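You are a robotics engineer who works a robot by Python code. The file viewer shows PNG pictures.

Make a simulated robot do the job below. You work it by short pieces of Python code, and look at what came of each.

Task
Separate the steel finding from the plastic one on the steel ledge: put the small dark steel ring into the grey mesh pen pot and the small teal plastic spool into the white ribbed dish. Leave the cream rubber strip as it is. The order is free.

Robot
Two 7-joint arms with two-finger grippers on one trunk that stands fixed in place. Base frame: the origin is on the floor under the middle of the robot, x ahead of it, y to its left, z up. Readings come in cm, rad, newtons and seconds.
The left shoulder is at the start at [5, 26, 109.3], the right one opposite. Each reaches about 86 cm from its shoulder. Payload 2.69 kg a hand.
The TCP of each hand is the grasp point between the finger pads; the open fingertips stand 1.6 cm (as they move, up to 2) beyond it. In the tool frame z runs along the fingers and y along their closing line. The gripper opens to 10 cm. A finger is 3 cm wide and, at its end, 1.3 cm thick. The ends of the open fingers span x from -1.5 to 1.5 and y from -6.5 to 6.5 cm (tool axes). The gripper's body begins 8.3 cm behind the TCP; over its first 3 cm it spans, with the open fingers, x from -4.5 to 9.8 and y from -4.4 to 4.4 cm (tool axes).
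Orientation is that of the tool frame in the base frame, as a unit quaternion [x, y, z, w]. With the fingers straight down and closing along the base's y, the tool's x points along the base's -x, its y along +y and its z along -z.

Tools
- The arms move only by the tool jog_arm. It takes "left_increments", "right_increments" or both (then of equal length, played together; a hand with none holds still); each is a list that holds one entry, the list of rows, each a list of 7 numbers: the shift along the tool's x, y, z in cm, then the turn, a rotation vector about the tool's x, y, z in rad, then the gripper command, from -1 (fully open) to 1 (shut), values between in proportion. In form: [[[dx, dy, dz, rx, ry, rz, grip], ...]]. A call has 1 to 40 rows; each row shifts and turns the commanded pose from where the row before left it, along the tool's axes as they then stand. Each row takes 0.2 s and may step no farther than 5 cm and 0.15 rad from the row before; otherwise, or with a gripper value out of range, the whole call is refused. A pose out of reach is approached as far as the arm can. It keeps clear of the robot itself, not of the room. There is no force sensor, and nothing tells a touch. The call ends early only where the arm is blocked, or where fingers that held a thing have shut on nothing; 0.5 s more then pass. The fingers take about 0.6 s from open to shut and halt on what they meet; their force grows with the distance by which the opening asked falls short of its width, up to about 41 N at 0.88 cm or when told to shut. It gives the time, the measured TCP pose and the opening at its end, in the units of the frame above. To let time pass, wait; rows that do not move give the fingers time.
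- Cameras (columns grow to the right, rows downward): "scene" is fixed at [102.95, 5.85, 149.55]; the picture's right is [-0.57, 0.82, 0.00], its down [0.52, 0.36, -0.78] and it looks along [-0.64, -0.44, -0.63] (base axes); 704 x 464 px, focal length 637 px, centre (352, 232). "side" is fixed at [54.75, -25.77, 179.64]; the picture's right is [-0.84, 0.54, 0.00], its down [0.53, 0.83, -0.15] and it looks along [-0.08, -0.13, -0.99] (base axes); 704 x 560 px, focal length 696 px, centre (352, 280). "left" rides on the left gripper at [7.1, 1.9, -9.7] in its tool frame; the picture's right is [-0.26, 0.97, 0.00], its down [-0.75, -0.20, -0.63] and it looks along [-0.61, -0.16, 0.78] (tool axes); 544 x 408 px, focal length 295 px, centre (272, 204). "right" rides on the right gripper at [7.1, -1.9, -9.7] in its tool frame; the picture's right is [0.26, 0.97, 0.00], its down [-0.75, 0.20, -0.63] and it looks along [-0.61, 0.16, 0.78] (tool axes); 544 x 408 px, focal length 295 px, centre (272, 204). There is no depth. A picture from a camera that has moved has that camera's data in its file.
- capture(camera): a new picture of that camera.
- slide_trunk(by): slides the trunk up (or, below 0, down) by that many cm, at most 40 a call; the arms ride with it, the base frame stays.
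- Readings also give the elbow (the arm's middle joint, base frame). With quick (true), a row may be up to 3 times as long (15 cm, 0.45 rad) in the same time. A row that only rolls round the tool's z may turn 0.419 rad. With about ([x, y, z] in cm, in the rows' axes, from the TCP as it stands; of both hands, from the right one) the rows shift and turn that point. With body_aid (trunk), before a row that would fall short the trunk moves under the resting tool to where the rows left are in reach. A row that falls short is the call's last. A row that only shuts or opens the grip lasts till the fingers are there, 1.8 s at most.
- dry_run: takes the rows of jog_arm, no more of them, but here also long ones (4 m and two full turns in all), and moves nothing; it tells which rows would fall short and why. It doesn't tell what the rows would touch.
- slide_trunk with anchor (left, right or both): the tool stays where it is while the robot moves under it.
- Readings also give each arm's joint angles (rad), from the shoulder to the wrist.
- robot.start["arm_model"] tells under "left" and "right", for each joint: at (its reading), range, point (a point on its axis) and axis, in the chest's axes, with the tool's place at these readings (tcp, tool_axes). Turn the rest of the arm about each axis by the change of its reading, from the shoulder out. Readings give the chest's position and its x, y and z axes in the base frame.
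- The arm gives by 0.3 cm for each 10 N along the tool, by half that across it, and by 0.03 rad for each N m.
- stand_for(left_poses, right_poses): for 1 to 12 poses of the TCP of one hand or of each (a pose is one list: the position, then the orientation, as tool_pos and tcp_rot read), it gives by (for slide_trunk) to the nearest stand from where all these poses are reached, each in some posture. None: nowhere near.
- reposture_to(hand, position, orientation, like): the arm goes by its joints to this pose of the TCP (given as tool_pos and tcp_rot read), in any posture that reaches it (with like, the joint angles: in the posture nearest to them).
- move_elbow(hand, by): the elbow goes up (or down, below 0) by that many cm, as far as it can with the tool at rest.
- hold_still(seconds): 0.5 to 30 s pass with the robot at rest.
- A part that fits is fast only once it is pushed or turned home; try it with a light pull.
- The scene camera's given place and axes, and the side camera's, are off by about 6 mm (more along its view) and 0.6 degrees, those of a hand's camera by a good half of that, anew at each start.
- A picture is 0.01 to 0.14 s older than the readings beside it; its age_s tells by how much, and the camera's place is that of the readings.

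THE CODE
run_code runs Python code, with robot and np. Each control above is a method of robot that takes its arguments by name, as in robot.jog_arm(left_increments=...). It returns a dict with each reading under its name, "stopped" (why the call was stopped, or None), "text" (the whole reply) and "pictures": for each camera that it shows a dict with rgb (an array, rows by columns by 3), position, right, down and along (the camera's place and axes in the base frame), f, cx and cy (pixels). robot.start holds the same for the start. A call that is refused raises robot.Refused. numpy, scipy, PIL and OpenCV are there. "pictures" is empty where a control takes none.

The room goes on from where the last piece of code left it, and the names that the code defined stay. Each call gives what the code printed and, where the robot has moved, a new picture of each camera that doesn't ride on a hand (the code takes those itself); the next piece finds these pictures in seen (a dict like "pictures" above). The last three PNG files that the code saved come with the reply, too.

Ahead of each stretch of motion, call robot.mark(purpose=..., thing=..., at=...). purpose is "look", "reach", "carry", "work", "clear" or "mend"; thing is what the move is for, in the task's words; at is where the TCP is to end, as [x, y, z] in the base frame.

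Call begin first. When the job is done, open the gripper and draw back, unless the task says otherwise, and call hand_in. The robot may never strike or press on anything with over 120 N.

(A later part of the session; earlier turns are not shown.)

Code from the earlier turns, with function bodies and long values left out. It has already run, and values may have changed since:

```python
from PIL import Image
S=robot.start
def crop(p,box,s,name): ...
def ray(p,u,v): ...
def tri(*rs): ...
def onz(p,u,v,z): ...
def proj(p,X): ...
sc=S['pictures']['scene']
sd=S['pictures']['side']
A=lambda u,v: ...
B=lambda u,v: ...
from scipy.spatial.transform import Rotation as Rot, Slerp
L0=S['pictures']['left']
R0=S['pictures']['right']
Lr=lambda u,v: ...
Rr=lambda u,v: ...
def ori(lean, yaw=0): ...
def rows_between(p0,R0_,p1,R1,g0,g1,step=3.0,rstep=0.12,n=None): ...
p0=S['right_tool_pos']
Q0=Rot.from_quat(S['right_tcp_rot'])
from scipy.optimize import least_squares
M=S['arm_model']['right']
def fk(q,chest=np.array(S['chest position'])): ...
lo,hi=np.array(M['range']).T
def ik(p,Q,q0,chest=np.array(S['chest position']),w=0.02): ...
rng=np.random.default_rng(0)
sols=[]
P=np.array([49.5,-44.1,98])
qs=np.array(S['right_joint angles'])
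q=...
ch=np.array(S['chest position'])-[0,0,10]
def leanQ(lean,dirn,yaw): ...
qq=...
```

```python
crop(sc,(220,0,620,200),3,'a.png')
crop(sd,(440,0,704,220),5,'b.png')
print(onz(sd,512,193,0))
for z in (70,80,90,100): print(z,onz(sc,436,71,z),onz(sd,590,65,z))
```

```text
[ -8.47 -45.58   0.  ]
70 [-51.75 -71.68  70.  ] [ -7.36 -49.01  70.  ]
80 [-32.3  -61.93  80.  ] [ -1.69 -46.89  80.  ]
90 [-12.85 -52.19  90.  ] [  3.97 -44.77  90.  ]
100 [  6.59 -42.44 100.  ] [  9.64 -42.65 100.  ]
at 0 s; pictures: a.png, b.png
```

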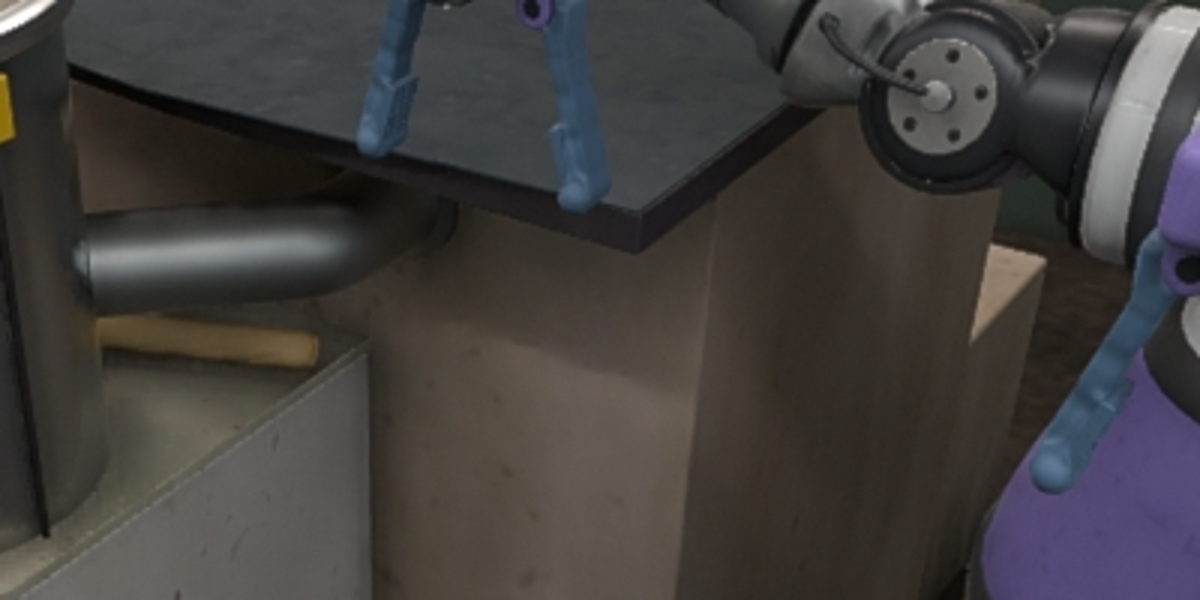

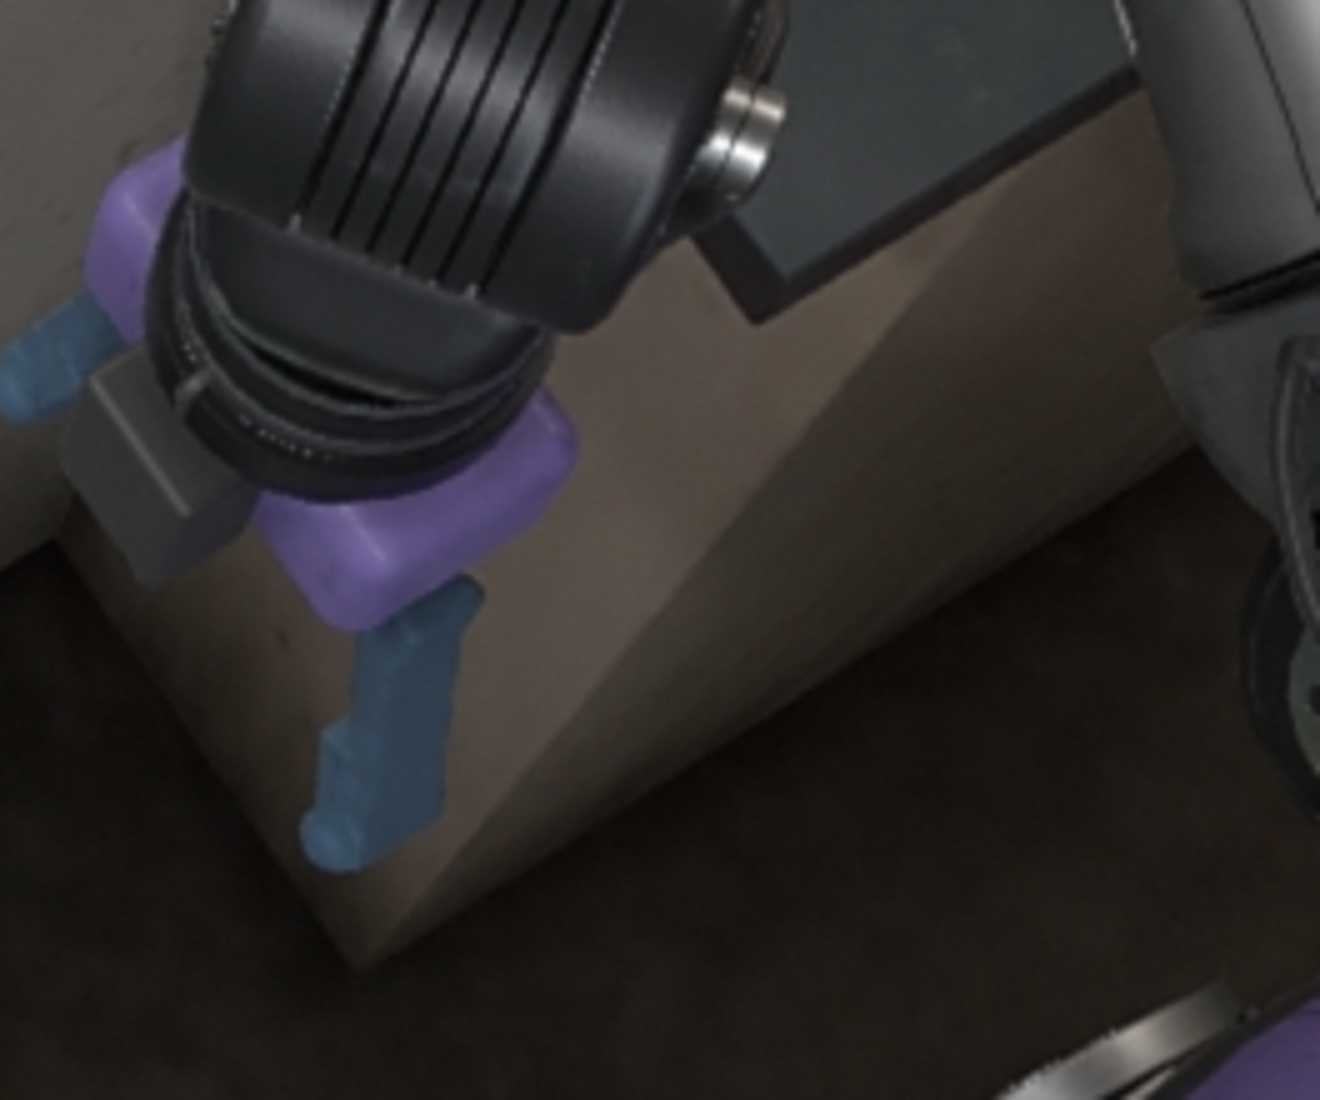

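```python
top,e=tri(ray(sc,220+641/3,212/3),ray(sd,440+789/5,283/5));print(top,e)
print(tri(ray(sc,220+638/3,254/3),ray(sd,440+758/5,325/5)))
print('edges',onz(sc,220+790/3,100/3,top[2]),onz(sc,220+70/3,63/3,top[2]),onz(sd,440+1135/5,62/5,top[2]))
print('drum top',[onz(sc,243,5,z) for z in (95,100,105)])
print('pipe',[onz(sc,330,80,z) for z in (70,80,90)])
print(onz(sd,300,188,0),onz(sd,452,107,0))
im=sc['rgb'].copy()
a,b,pts=fk(qs)
for p in pts+[a]:
    print(p,proj(sc,p),proj(sd,p))
```

```text
[  8.38 -42.5  100.71] [0.44, 0.44]
(array([  8.01, -42.63,  97.84]), [0.43, 0.43])
edges [-12.42 -42.35 100.71] [  9.62 -85.72 100.71] [ -1.83 -42.99 100.71]
drum top [array([  -8.97, -103.5 ,   95.  ]), array([  1.28, -93.48, 100.  ]), array([ 11.54, -83.46, 105.  ])]
pipe [array([-29.74, -93.31,  70.  ]), array([-13.06, -80.84,  80.  ]), array([  3.62, -68.38,  90.  ])]
[ 38.32 -77.14   0.  ] [ -8.43 -74.17   0.  ]
[  4.97 -19.24 109.19] [577.44  48.87] [786.28 179.85]
[  4.97 -26.1  109.19] [535.53  38.95] [746.26 127.09]
[  4.06 -35.54 112.04] [486.4    7.57] [713.06  39.17]
[  3.58 -57.38 119.79] [377.8  -63.68] [ 621.57 -180.95]
[ 12.1  -53.42 124.31] [370.26 -78.53] [ 589.34 -142.52]
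[ 28.83 -41.64 131.71] [ 376.45 -101.41] [531.49  12.16]
[ 28.84 -41.64 126.21] [375.38 -54.68] [514.26  47.9 ]
[ 28.84 -41.65 111.21] [372.99  54.9 ] [480.74 117.7 ]
at 0 s; pictures: none, as the robot has not moved
```

```python
def slabdist(q,chest=np.array(S['chest position'])):
    a,b,pts=fk(q,chest);ds=[]
    for u,v in ((pts[1],pts[3]),(pts[3],pts[5])):
        for t in np.linspace(0,1,30):
            x=u+(v-u)*t;c=np.clip(x,[-50,-120,97.8],[8.6,-42.3,100.8]);ds.append(np.linalg.norm(x-c))
    return round(min(ds),1)
P=np.array([49.8,-44.1,88])
for like in ([2.0,1.1,-2.0,1.58,-1.3,1.5,-2.6],[2.3,1.0,-2.4,1.58,-1.1,1.3,-2.6],[2.2,0.8,-2.3,1.58,-1.0,1.2,-2.6]):
    q,e=ik(P,ori(0,-10),np.array(like));print(q,e)
    for t in np.linspace(0,1,9):
        a,b,pts=fk(qs+(q-qs)*t);print('  ',a,b.as_matrix()[:,2],pts[3],slabdist(qs+(q-qs)*t))
```

```text
[ 1.92  1.12 -2.07  1.59 -1.42  1.4  -2.55] 3.884168806860128e-06
   [ 28.84 -41.65 111.21] [-0. -0. -1.] [  3.58 -57.38 119.79] 13.1
   [ 30.94 -43.76 108.1 ] [ 0.02  0.14 -0.99] [  3.3  -58.35 116.24] 11.7
   [ 33.49 -44.75 104.43] [ 0.03  0.25 -0.97] [  4.24 -58.93 112.95] 10.2
   [ 36.4  -44.56 100.56] [ 0.03  0.32 -0.95] [  6.23 -59.11 110.32] 8.9
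   [ 39.45 -43.49  96.81] [ 0.02  0.35 -0.94] [  8.98 -58.91 108.64] 7.9
   [ 42.4  -42.1   93.44] [-0.    0.34 -0.94] [ 12.14 -58.35 108.13] 7.8
   [ 45.11 -41.2   90.64] [-0.02  0.27 -0.96] [ 15.31 -57.49 108.87] 8.4
   [ 47.57 -41.64  88.67] [-0.02  0.16 -0.99] [ 18.1  -56.39 110.8 ] 9.7
   [ 49.8 -44.1  88. ] [-0.  0. -1.] [ 20.15 -55.1  113.79] 11.4
[ 2.21  1.01 -2.49  1.59 -1.24  1.22 -2.59] 3.5267659433358516e-06
   [ 28.84 -41.65 111.21] [-0. -0. -1.] [  3.58 -57.38 119.79] 13.1
   [ 31.06 -43.17 107.45] [ 0.01  0.18 -0.98] [  3.35 -58.47 115.68] 11.4
   [ 33.93 -43.07 103.25] [ 0.02  0.33 -0.94] [  4.75 -59.03 112.02] 9.8
   [ 37.17 -41.47  99.09] [ 0.    0.43 -0.9 ] [  7.45 -59.06 109.39] 8.5
   [ 40.37 -39.03  95.26] [-0.03  0.47 -0.88] [ 10.95 -58.6  108.21] 7.7
   [ 43.21 -36.85  91.89] [-0.06  0.44 -0.9 ] [ 14.64 -57.71 108.7 ] 8.3
   [ 45.66 -36.28  89.13] [-0.07  0.35 -0.93] [ 17.9  -56.48 110.84] 9.7
   [ 47.88 -38.47  87.51] [-0.05  0.2  -0.98] [ 20.15 -55.   114.39] 11.6
   [ 49.8 -44.1  88. ] [-0.  0. -1.] [ 20.94 -53.34 118.96] 13.7
[ 2.21  1.   -2.51  1.59 -1.23  1.21 -2.6 ] 7.76605507255909e-06
   [ 28.84 -41.65 111.21] [-0. -0. -1.] [  3.58 -57.38 119.79] 13.1
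   [ 31.06 -43.13 107.41] [ 0.01  0.19 -0.98] [  3.36 -58.48 115.65] 11.4
   [ 33.95 -42.97 103.2 ] [ 0.01  0.34 -0.94] [  4.78 -59.04 111.97] 9.7
   [ 37.21 -41.3   99.03] [-0.    0.43 -0.9 ] [  7.52 -59.06 109.34] 8.5
   [ 40.4  -38.79  95.19] [-0.03  0.47 -0.88] [ 11.06 -58.57 108.19] 7.7
   [ 43.23 -36.58  91.82] [-0.06  0.44 -0.89] [ 14.78 -57.66 108.73] 8.3
   [ 45.67 -36.02  89.06] [-0.07  0.35 -0.93] [ 18.04 -56.41 110.93] 9.7
   [ 47.89 -38.32  87.45] [-0.05  0.2  -0.98] [ 20.26 -54.91 114.56] 11.7
   [ 49.8 -44.1  88. ] [-0.  0. -1.] [ 20.99 -53.23 119.2 ] 13.8
at 0 s; pictures: none, as the robot has not moved
```

```python
q,e=ik(P,ori(0,-10),np.array([2.1,1.08,-2.25,1.58,-1.3,1.3,-2.57]));print(q)
robot.mark(purpose="reach",thing="small teal plastic spool",at=[50.0,-44.1,78.2])
r=robot.reposture_to(hand='right',position=[float(x) for x in P],orientation=[float(x) for x in ori(0,-10).as_quat()],like=[float(x) for x in q])
print(r['text'])
c1=robot.capture(camera='right');H1=c1['pictures']['right']
Image.fromarray(H1['rgb']).resize((1632,1224),Image.BICUBIC).save('a.png')
print({k:v for k,v in H1.items() if k!='rgb'})
```

```text
[ 2.08  1.08 -2.29  1.59 -1.34  1.31 -2.57]
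time_s: 4.7
left_tool_pos: [44.49, -2.35, 114.37]
left_tcp_rot: [0.0, 1.0, 0.001, 0.001]
left_grip_width: 10.02
left_joint angles: [2.032, 0.068, -1.401, 1.26, -1.175, 1.883, -1.847]
left_elbow: [34.09, 26.24, 124.48]
right_tool_pos: [49.85, -44.09, 87.99]
right_tcp_rot: [0.087, 0.996, -0.002, -0.001]
right_grip_width: 9.99
right_joint angles: [2.026, 1.096, -2.215, 1.592, -1.372, 1.339, -2.559]
right_elbow: [20.3, -54.38, 115.23]
trunk travel left (down, up): [-15.1, 17.1]
chest position: [-0.04, -0.1, 109.14]
chest axes: [[1.0, 0.0, 0.0001], [0.0, 1.0, 0.0], [-0.0001, 0.0, 1.0]]
{'position': array([ 42.41, -44.7 ,  97.74]), 'right': array([-0.09,  1.  , -0.  ]), 'down': array([0.77, 0.07, 0.63]), 'along': array([ 0.63,  0.05, -0.78]), 'f': 294.8, 'cx': 272.0, 'cy': 204.0, 'age_s': 0.043}
at 5 s; pictures: scene, side, a.png
```

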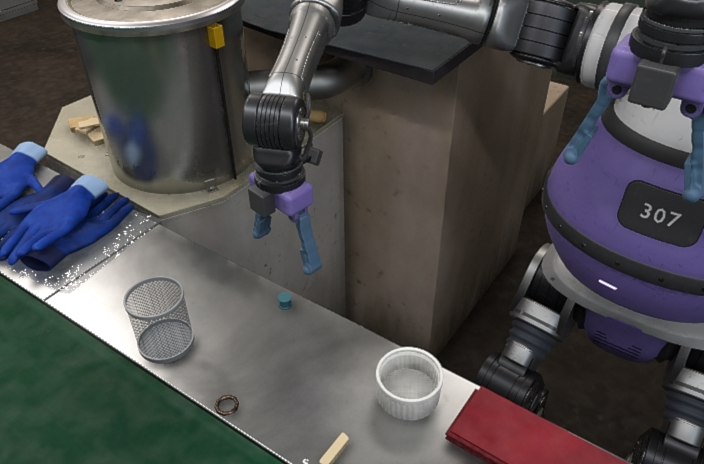

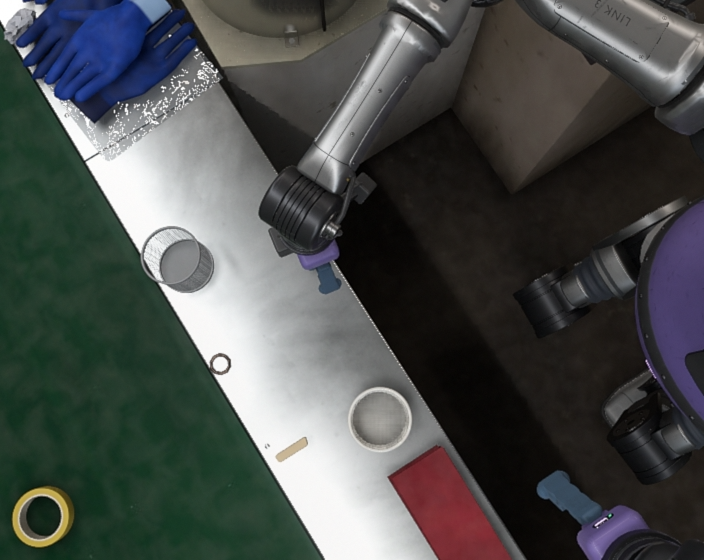

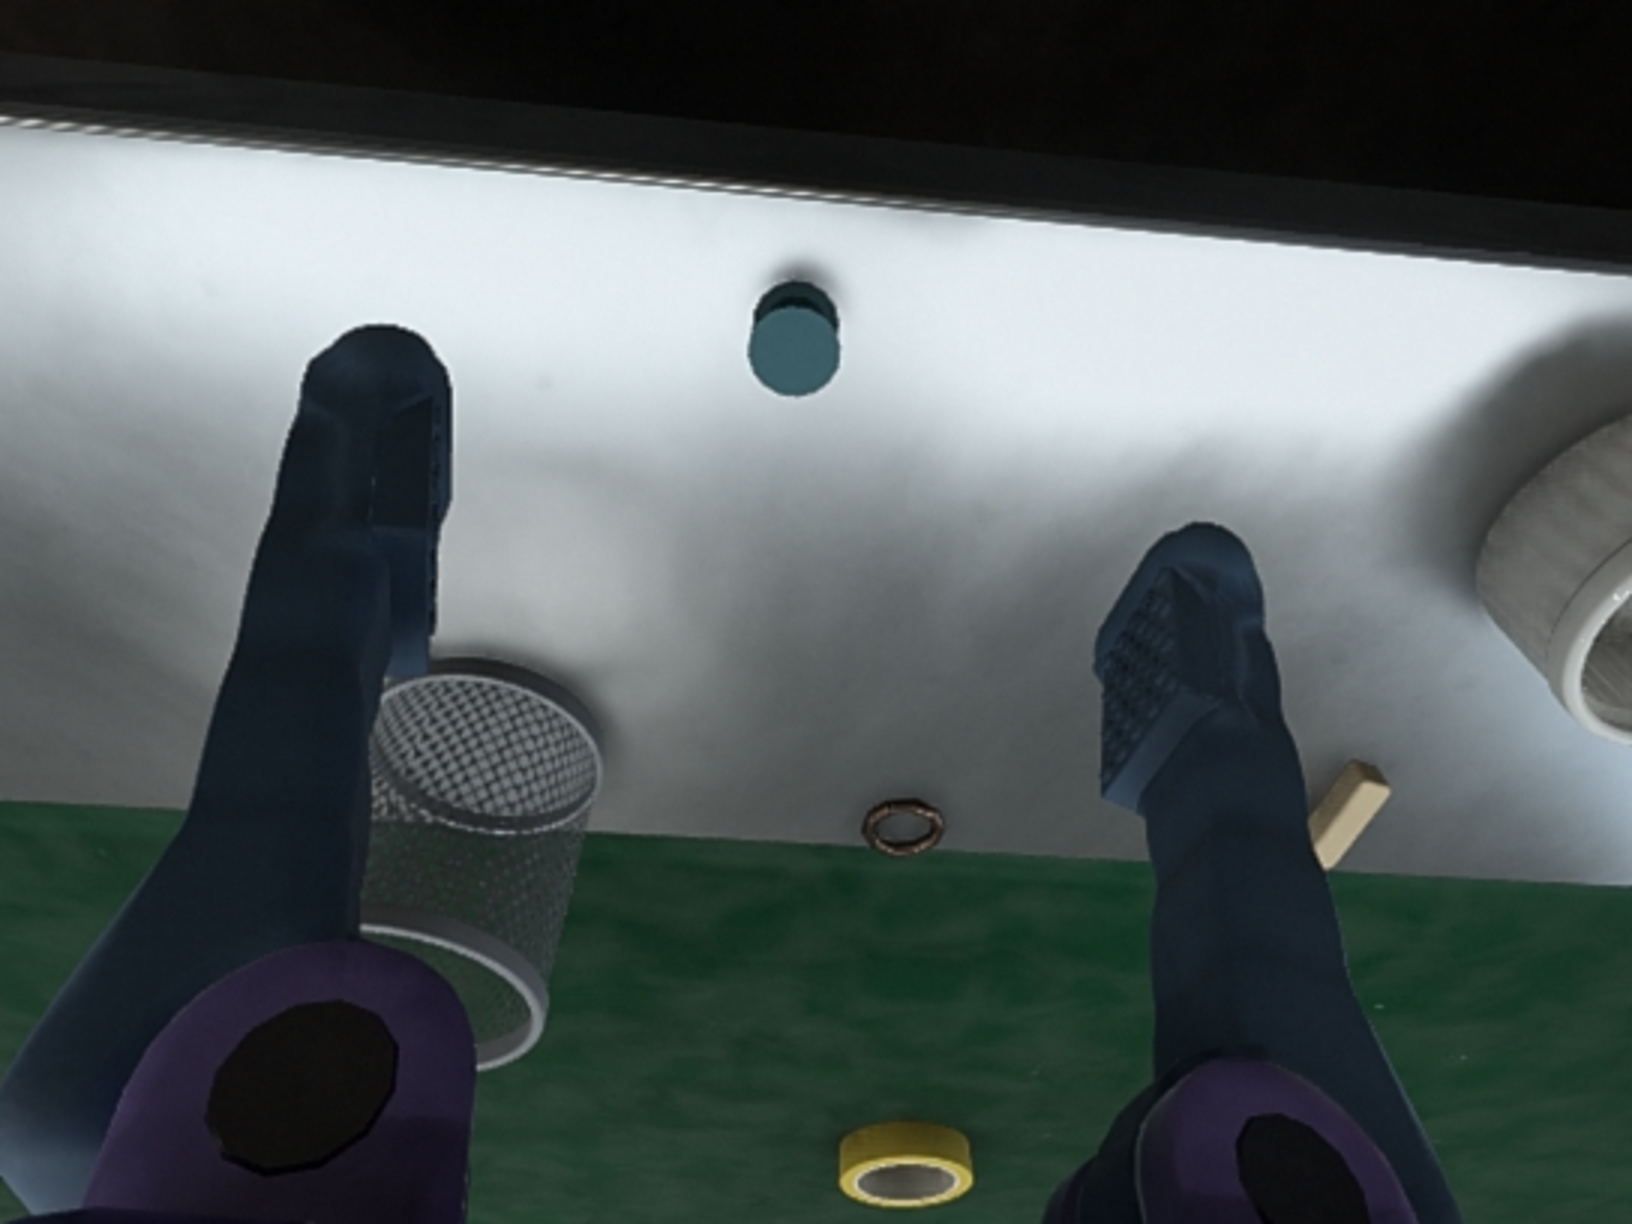

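```python
sc1=seen['scene'];sd1=seen['side']
h=lambda u,v:ray(H1,u/3,v/3)
print('spool',tri(A(738,188),B(762,247),h(794,351)))
print('ring',tri(A(507,620),B(402,656),h(903,826)))
for z in (77.5,78,78.5): print(onz(H1,794/3,351/3,z),np.linalg.norm(onz(H1,748/3,351/3,z)-onz(H1,840/3,351/3,z)))
crop(sc1,(230,190,340,320),9,'a.png')
crop(sd1,(290,245,360,305),12,'b.png')
crop(H1,(235,80,295,145),14,'c.png')
```

```text
spool (array([ 50.2 , -44.22,  78.17]), [0.57, 0.17, 0.47])
ring (array([ 69.42, -38.74,  76.41]), [0.56, 0.17, 0.45])
[ 50.84 -44.55  77.5 ] 2.1870873608231407
[ 50.63 -44.55  78.  ] 2.13305852285814
[ 50.42 -44.56  78.5 ] 2.079029684893139
at 5 s; pictures: a.png, b.png, c.png
```

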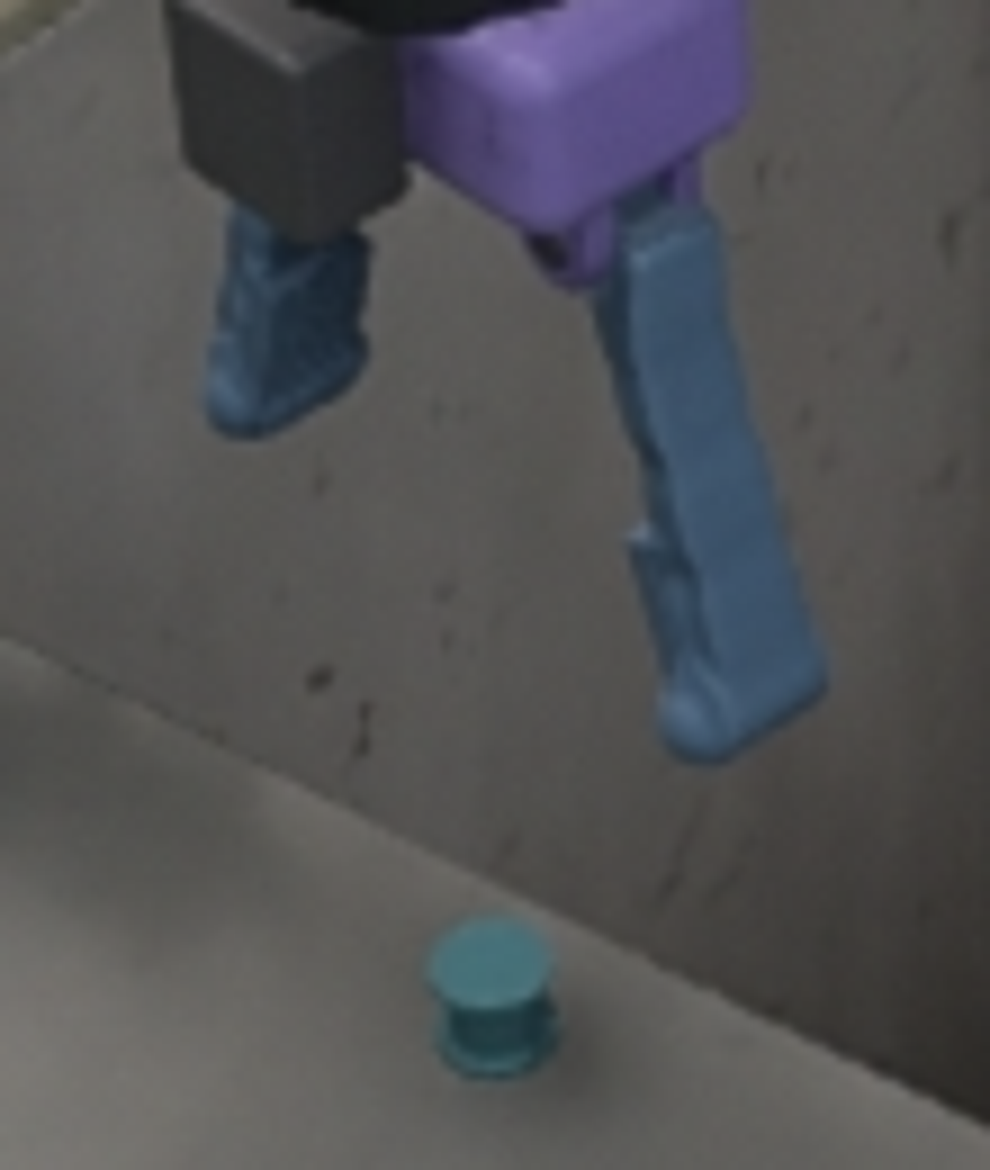

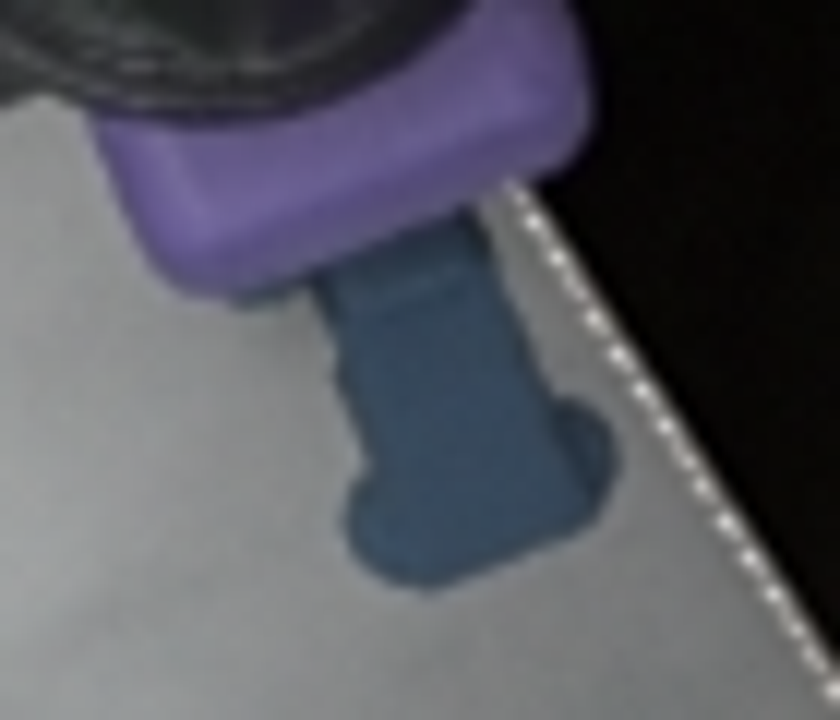

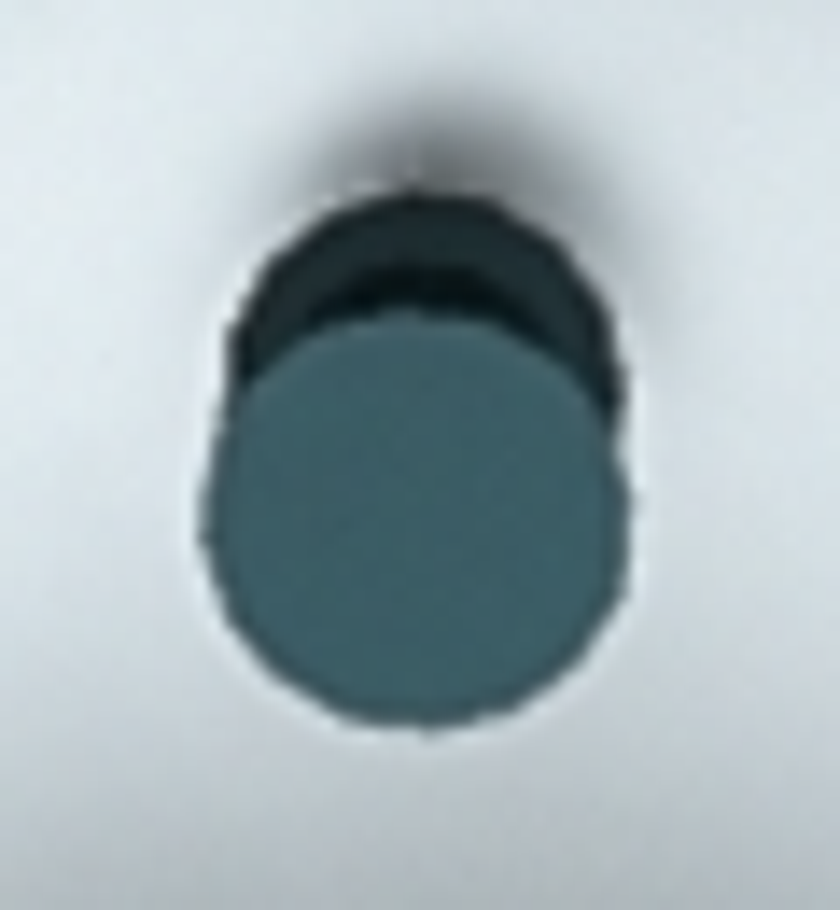

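```python
def pose(r,hand='right'): return np.array(r[hand+'_tool_pos'],float),Rot.from_quat(r[hand+'_tcp_rot'])
TR0=pose(S);TL0=pose(S,'left');TR1=pose(c1)
a4=lambda u,v:(100+u/4,250+v/4); b4=lambda u,v:(120+u/4,200+v/4)
obs=[('scene',sc,'ring',a4(507,620)),('side',sd,'ring',b4(402,656)),('right',R0,'ring',(469/2,490/2)),('right',H1,'ring',(903/3,826/3)),
('scene',sc,'spool',(230+490/9,190+962/9)),('side',sd,'spool',b4(762,247)),('right',R0,'spool',(444/2,342/2)),('right',H1,'spool',(235+416/14,80+523/14)),
('scene',sc,'pot',a4(216,190)),('side',sd,'pot',b4(203,220)),('right',R0,'pot',(149,256)),('left',L0,'pot',(47.5,247.5)),
('scene',sc,'potb',a4(263,358)),('side',sd,'potb',b4(266,263)),('right',H1,'potb',(486/3,754/3)),
('scene',sc,'dish',a4(1238,495)),('side',sd,'dish',b4(1040,877)),('left',L0,'dish',(190.5,136)),
('scene',sc,'strip',a4(983,741)),('side',sd,'strip',b4(744,964)),('right',H1,'strip',(1377/3,786/3)),
('side',sd,'tape',(40.5,517)),('right',H1,'tape',(906/3,1181/3)),('right',R0,'tape',(461/2,654/2)),('left',L0,'tape',(437/2,597/2))]
tips=[('scene',sc,TR1,(-1,-1),(230+245/9,190+398/9)),('scene',sc,TR1,(-1,1),(230+702/9,190+722/9)),
('side',sd,TR1,(-1,1),(290+415/12,245+520/12)),('side',sd,TR1,(1,1),(290+550/12,245+462/12)),
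('scene',sc,TR0,(-1,-1),(220+375/3,138/3)),('scene',sc,TR0,(-1,1),(220+578/3,192/3)),
('scene',sc,TL0,(-1,-1),(540+183/6,20+822/6)),('scene',sc,TL0,(-1,1),(540+908/6,20+1042/6)),
('side',sd,TR0,(-1,-1),(420+152/6,465/6)),('side',sd,TR0,(-1,1),(420+524/6,1003/6)),
('side',sd,TL0,(-1,-1),(520+213/8,450+315/8)),('side',sd,TL0,(1,-1),(520+322/8,450+240/8)),
('right',H1,TR1,(1,-1),(377/3,398/3)),('right',H1,TR1,(1,1),(1197/3,588/3))]
cams=['scene','side','right','left']
def corr(p,d):
    Bm=np.c_[p['right'],p['down'],p['along']];B2=Bm@Rot.from_rotvec(d[3:]).as_matrix()
    return dict(p,position=p['position']+Bm@d[:3],right=B2[:,0],down=B2[:,1],along=B2[:,2])
def bundle():
    names=sorted({o[2] for o in obs})
    X0=np.concatenate([tri(*[ray(o[1],*o[3]) for o in obs if o[2]==n])[0] for n in names])
    def f(x):
        D={c:x[6*i:6*i+6] for i,c in enumerate(cams)};t=x[24:27];X=dict(zip(names,x[27:].reshape(-1,3)))
        res=[]
        for c,p,n,uv in obs: res+=list((proj(corr(p,D[c]),X[n])-uv)/(0.4 if c in cams[:2] else 0.7))
        for c,p,T,s,uv in tips: res+=list((proj(corr(p,D[c]),T[0]+T[1].apply(t*[s[0],s[1],1]))-uv)/(0.8 if c in cams[:2] else 2))
        for c in cams: res+=list(D[c]/(np.r_[.4,.4,.8,.007,.007,.007] if c in cams[:2] else np.r_[.25,.25,.4,.004,.004,.004]))
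        res+=list((t-[.8,5.8,.9])/.2)
        return np.array(res)
    r=least_squares(f,np.r_[np.zeros(24),.8,5.8,.9,X0]);x=r.x
    sdv=np.sqrt(np.diag(np.linalg.inv(r.jac.T@r.jac)))
    D={c:x[6*i:6*i+6] for i,c in enumerate(cams)};X=dict(zip(names,x[27:].reshape(-1,3)))
    for c in cams: print(c,D[c][:3],np.degrees(D[c][3:]))
    print('tip',x[24:27],'rms',np.sqrt(np.mean(r.fun**2)),'max',np.abs(r.fun).max(),np.abs(r.fun).argmax()//2)
    for n,s in zip(names,sdv[27:].reshape(-1,3)): print(n,X[n],s)
    return D,X
D,X=bundle()
scc=corr(sc,D['scene'])
for dz in (1.6,1.8,2,2.2): print(dz,(proj(scc,X['spool']+[0.77,0.73,-dz])-[230,190])*9)
```

```text
Traceback (most recent call last):
  File "code12", line 3, in <module>
    TR0=pose(S);TL0=pose(S,'left');TR1=pose(c1)
                                       ~~~~^^^^
  File "code12", line 2, in pose
    def pose(r,hand='right'): return np.array(r[hand+'_tool_pos'],float),Rot.from_quat(r[hand+'_tcp_rot'])
                                              ~^^^^^^^^^^^^^^^^^^
KeyError: 'right_tool_pos'
at 5 s; pictures: none, as the robot has not moved
```

```python
TR1=pose(r);print(TR1[0])
a4=lambda u,v:(100+u/4,250+v/4); b4=lambda u,v:(120+u/4,200+v/4)
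obs=[('scene',sc,'ring',a4(507,620)),('side',sd,'ring',b4(402,656)),('right',R0,'ring',(469/2,490/2)),('right',H1,'ring',(903/3,826/3)),
('scene',sc,'spool',(230+490/9,190+962/9)),('side',sd,'spool',b4(762,247)),('right',R0,'spool',(444/2,342/2)),('right',H1,'spool',(235+416/14,80+523/14)),
('scene',sc,'pot',a4(216,190)),('side',sd,'pot',b4(203,220)),('right',R0,'pot',(149,256)),('left',L0,'pot',(47.5,247.5)),
('scene',sc,'potb',a4(263,358)),('side',sd,'potb',b4(266,263)),('right',H1,'potb',(486/3,754/3)),
('scene',sc,'dish',a4(1238,495)),('side',sd,'dish',b4(1040,877)),('left',L0,'dish',(190.5,136)),
('scene',sc,'strip',a4(983,741)),('side',sd,'strip',b4(744,964)),('right',H1,'strip',(1377/3,786/3)),
('side',sd,'tape',(40.5,517)),('right',H1,'tape',(906/3,1181/3)),('right',R0,'tape',(461/2,654/2)),('left',L0,'tape',(437/2,597/2))]
tips=[('scene',sc,TR1,(-1,-1),(230+245/9,190+398/9)),('scene',sc,TR1,(-1,1),(230+702/9,190+722/9)),
('side',sd,TR1,(-1,1),(290+415/12,245+520/12)),('side',sd,TR1,(1,1),(290+550/12,245+462/12)),
('scene',sc,TR0,(-1,-1),(220+375/3,138/3)),('scene',sc,TR0,(-1,1),(220+578/3,192/3)),
('scene',sc,TL0,(-1,-1),(540+183/6,20+822/6)),('scene',sc,TL0,(-1,1),(540+908/6,20+1042/6)),
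('side',sd,TR0,(-1,-1),(420+152/6,465/6)),('side',sd,TR0,(-1,1),(420+524/6,1003/6)),
('side',sd,TL0,(-1,-1),(520+213/8,450+315/8)),('side',sd,TL0,(1,-1),(520+322/8,450+240/8)),
('right',H1,TR1,(1,-1),(377/3,398/3)),('right',H1,TR1,(1,1),(1197/3,588/3))]
cams=['scene','side','right','left']
def corr(p,d):
    Bm=np.c_[p['right'],p['down'],p['along']];B2=Bm@Rot.from_rotvec(d[3:]).as_matrix()
    return dict(p,position=p['position']+Bm@d[:3],right=B2[:,0],down=B2[:,1],along=B2[:,2])
def bundle():
    names=sorted({o[2] for o in obs})
    X0=np.concatenate([tri(*[ray(o[1],*o[3]) for o in obs if o[2]==n])[0] for n in names])
    def f(x):
        D={c:x[6*i:6*i+6] for i,c in enumerate(cams)};t=x[24:27];X=dict(zip(names,x[27:].reshape(-1,3)))
        res=[]
        for c,p,n,uv in obs: res+=list((proj(corr(p,D[c]),X[n])-uv)/(0.4 if c in cams[:2] else 0.7))
        for c,p,T,s,uv in tips: res+=list((proj(corr(p,D[c]),T[0]+T[1].apply(t*[s[0],s[1],1]))-uv)/(0.8 if c in cams[:2] else 2))
        for c in cams: res+=list(D[c]/(np.r_[.4,.4,.8,.007,.007,.007] if c in cams[:2] else np.r_[.25,.25,.4,.004,.004,.004]))
        res+=list((t-[.8,5.8,.9])/.2)
        return np.array(res)
    r=least_squares(f,np.r_[np.zeros(24),.8,5.8,.9,X0]);x=r.x
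    sdv=np.sqrt(np.diag(np.linalg.inv(r.jac.T@r.jac)))
    D={c:x[6*i:6*i+6] for i,c in enumerate(cams)};X=dict(zip(names,x[27:].reshape(-1,3)))
    for c in cams: print(c,D[c][:3],np.degrees(D[c][3:]))
    print('tip',x[24:27],'rms',np.sqrt(np.mean(r.fun**2)),'max',np.abs(r.fun).max(),np.abs(r.fun).argmax()//2)
    for n,s in zip(names,sdv[27:].reshape(-1,3)): print(n,X[n],s)
    return D,X
D,X=bundle()
scc=corr(sc,D['scene'])
for dz in (1.6,1.8,2,2.2): print(dz,(proj(scc,X['spool']+[0.77,0.73,-dz])-[230,190])*9)
```

```text
[ 49.85 -44.09  87.99]
scene [-0.51  0.41  0.9 ] [-0.17 -0.39  0.28]
side [-0.03  0.08 -0.18] [-0.25 -0.33 -0.06]
right [0.11 0.04 0.29] [-0.04  0.14  0.01]
left [-0.54  0.16 -0.17] [-0.06 -0.29 -0.09]
tip [0.82 5.77 0.85] rms 0.5761696593329678 max 2.14704235032352 48
dish [ 54.67 -19.62  80.32] [0.08 0.06 0.2 ]
pot [ 66.99 -54.11  85.39] [0.07 0.08 0.19]
potb [ 66.98 -54.12  76.55] [0.07 0.08 0.19]
ring [ 70.21 -38.8   76.2 ] [0.07 0.07 0.18]
spool [ 50.93 -44.39  77.66] [0.06 0.06 0.19]
strip [ 65.35 -22.57  77.02] [0.08 0.06 0.18]
tape [102.61 -33.87  77.59] [0.16 0.1  0.24]
1.6 [ 504.26 1070.34]
1.8 [ 505.1  1078.33]
2 [ 505.94 1086.3 ]
2.2 [ 506.78 1094.25]
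at 5 s; pictures: none, as the robot has not moved
```

```python
from scipy.interpolate import BSpline
G=lambda w:1-w/5
def path_rows(T0,pts,Q1,g0,g1,step=3.5,gspan=(0,0.7),rspan=(0,1),n=None):
    cp=np.array([T0[0]]+[np.array(p,float) for p in pts]);k=min(2,len(cp)-1)
    kn=np.r_[[0]*k,np.linspace(0,1,len(cp)-k+1),[1]*k]
    c=BSpline(kn,cp,k)(np.linspace(0,1,400));s=np.r_[0,np.cumsum(np.linalg.norm(np.diff(c,axis=0),axis=1))]
    ang=(T0[1].inv()*Q1).magnitude()
    if n is None: n=int(max(2,np.ceil(1.45*s[-1]/step),np.ceil(1.45*ang/(rspan[1]-rspan[0])/0.13)))
    sl=Slerp([0,1],Rot.concatenate([T0[1],Q1]));rows=[];pp,Rp=T0;ps=[]
    for i in range(1,n+1):
        t=i/n;u=0.25*t+0.75*(1-np.cos(np.pi*t))/2
        p=np.array([np.interp(u*s[-1],s,c[:,j]) for j in range(3)])
        Rn=sl(np.clip((u-rspan[0])/(rspan[1]-rspan[0]),0,1));g=g0+(g1-g0)*np.clip((t-gspan[0])/(gspan[1]-gspan[0]),0,1)
        rows.append([float(x) for x in list(Rp.inv().apply(p-pp))+list((Rp.inv()*Rn).as_rotvec())+[g]]);pp,Rp=p,Rn;ps.append(p)
    path_rows.last=np.array(ps)
    return rows
def show(r): print({k:r[k] for k in ('stopped','right_tool_pos','right_tcp_rot','right_grip_width','right_joint angles','right_elbow','chest position')},'slab',slabdist(np.array(r['right_joint angles']),np.array(r['chest position'])))
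rows=path_rows(pose(r),[[50.93,-44.39,83],[50.93,-44.39,78.25]],ori(0,-10),-1,G(4.6),step=2.5)
print(robot.dry_run(right_increments=[rows])['text'])
robot.mark(purpose="reach",thing="small teal plastic spool",at=[50.93,-44.39,78.25])
r=robot.jog_arm(right_increments=[rows]);show(r)
TR2=pose(r)
H2=robot.capture(camera='right')['pictures']['right']
Image.fromarray(H2['rgb']).resize((1632,1224),Image.BICUBIC).save('a.png')
sc2=robot.capture(camera='scene')['pictures']['scene'];crop(sc2,(235,210,345,330),9,'b.png')
```

```text
every row is in reach
{'stopped': None, 'right_tool_pos': [50.93, -44.25, 79.61], 'right_tcp_rot': [0.09, 0.996, -0.011, 0.004], 'right_grip_width': 4.61, 'right_joint angles': [1.773, 1.045, -2.145, 1.503, -1.456, 1.187, -2.552], 'right_elbow': [23.0, -53.55, 111.94], 'chest position': [-0.22, 0.19, 109.17]} slab 11.2
at 6 s; pictures: scene, side, a.png, b.png
```

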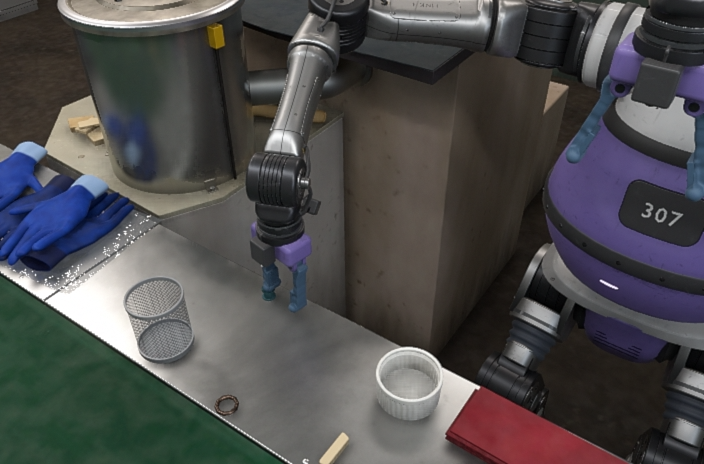

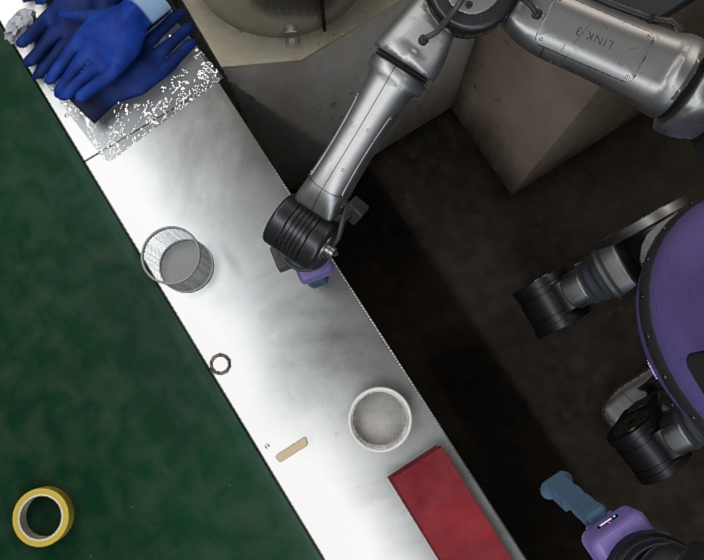

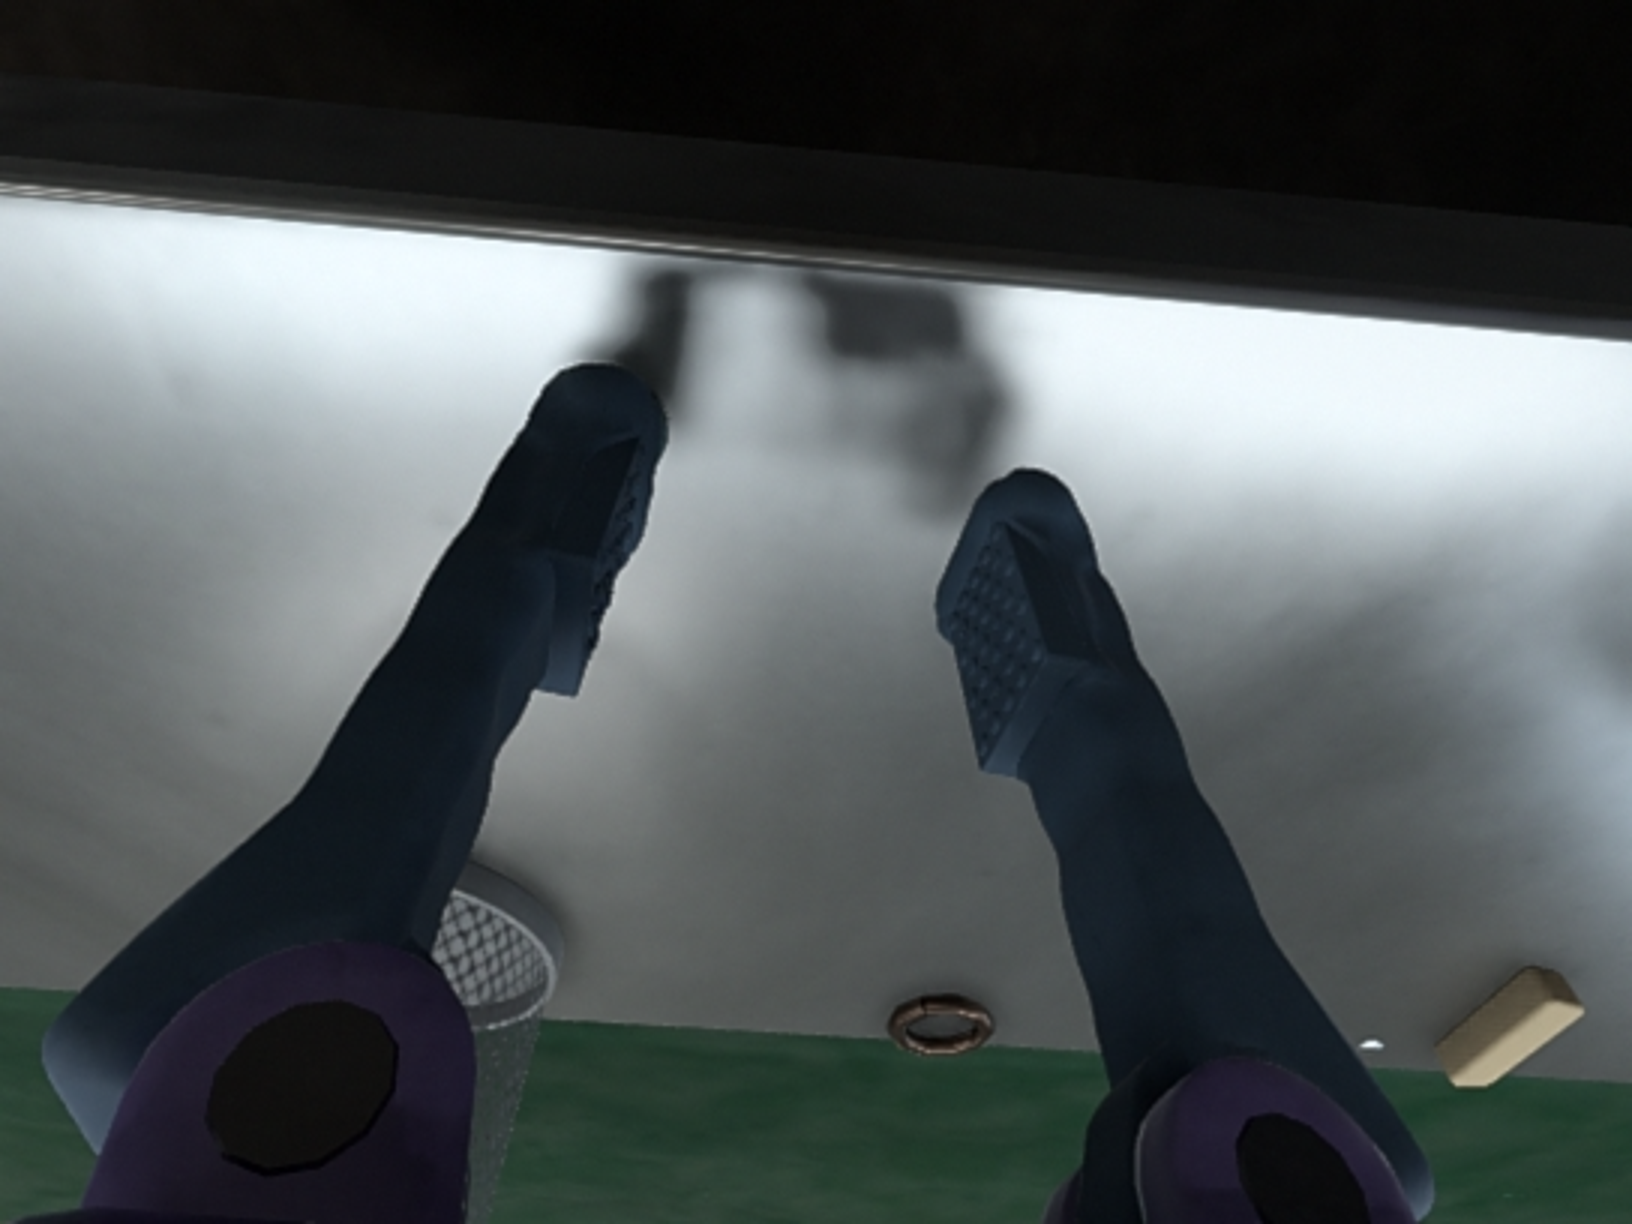

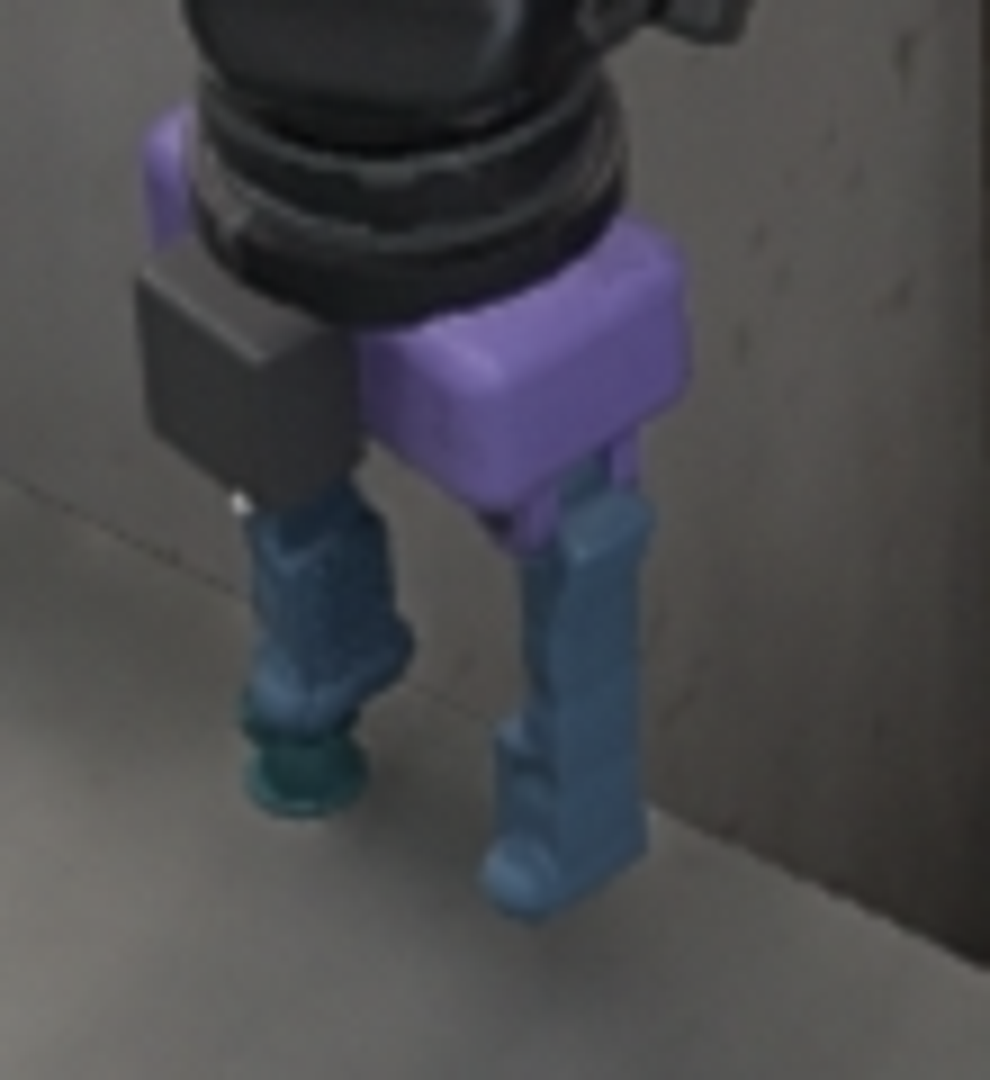

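```python
old=onz(scc,230+497/9,190+1030/9,76.0);new=onz(scc,235+305/9,210+769/9,76.0);print(old,new)
sp=X['spool']+new-old;print(sp)
T=pose(r)
rows=path_rows(T,[T[0]+[0,0,4.0],[sp[0],sp[1],T[0][2]+3.5]],T[1],G(4.6),G(5.2),step=2.0,gspan=(0.6,1))
print(path_rows.last)
robot.mark(purpose="mend",thing="small teal plastic spool",at=[float(sp[0]),float(sp[1]),82.5])
r=robot.jog_arm(right_increments=[rows]);show(r)
TR3=pose(r)
H3=robot.capture(camera='right')['pictures']['right']
Image.fromarray(H3['rgb']).resize((1632,1224),Image.BICUBIC).save('a.png')
sc3=robot.capture(camera='scene')['pictures']['scene'];crop(sc3,(215,200,325,320),9,'b.png')
```

```text
[ 50.98 -44.42  76.  ] [ 50.9  -47.88  76.  ]
[ 50.86 -47.85  77.66]
[[ 50.93 -44.28  80.33]
 [ 50.92 -44.62  81.7 ]
 [ 50.9  -45.75  82.9 ]
 [ 50.87 -47.12  83.17]
 [ 50.86 -47.85  83.11]]
{'stopped': None, 'right_tool_pos': [50.95, -48.05, 81.66], 'right_tcp_rot': [0.089, 0.996, 0.0, 0.001], 'right_grip_width': 5.18, 'right_joint angles': [1.799, 1.107, -2.114, 1.443, -1.421, 1.25, -2.681], 'right_elbow': [20.98, -54.67, 111.7], 'chest position': [-0.01, -0.05, 109.19]} slab 10.8
at 8 s; pictures: scene, side, a.png, b.png
```

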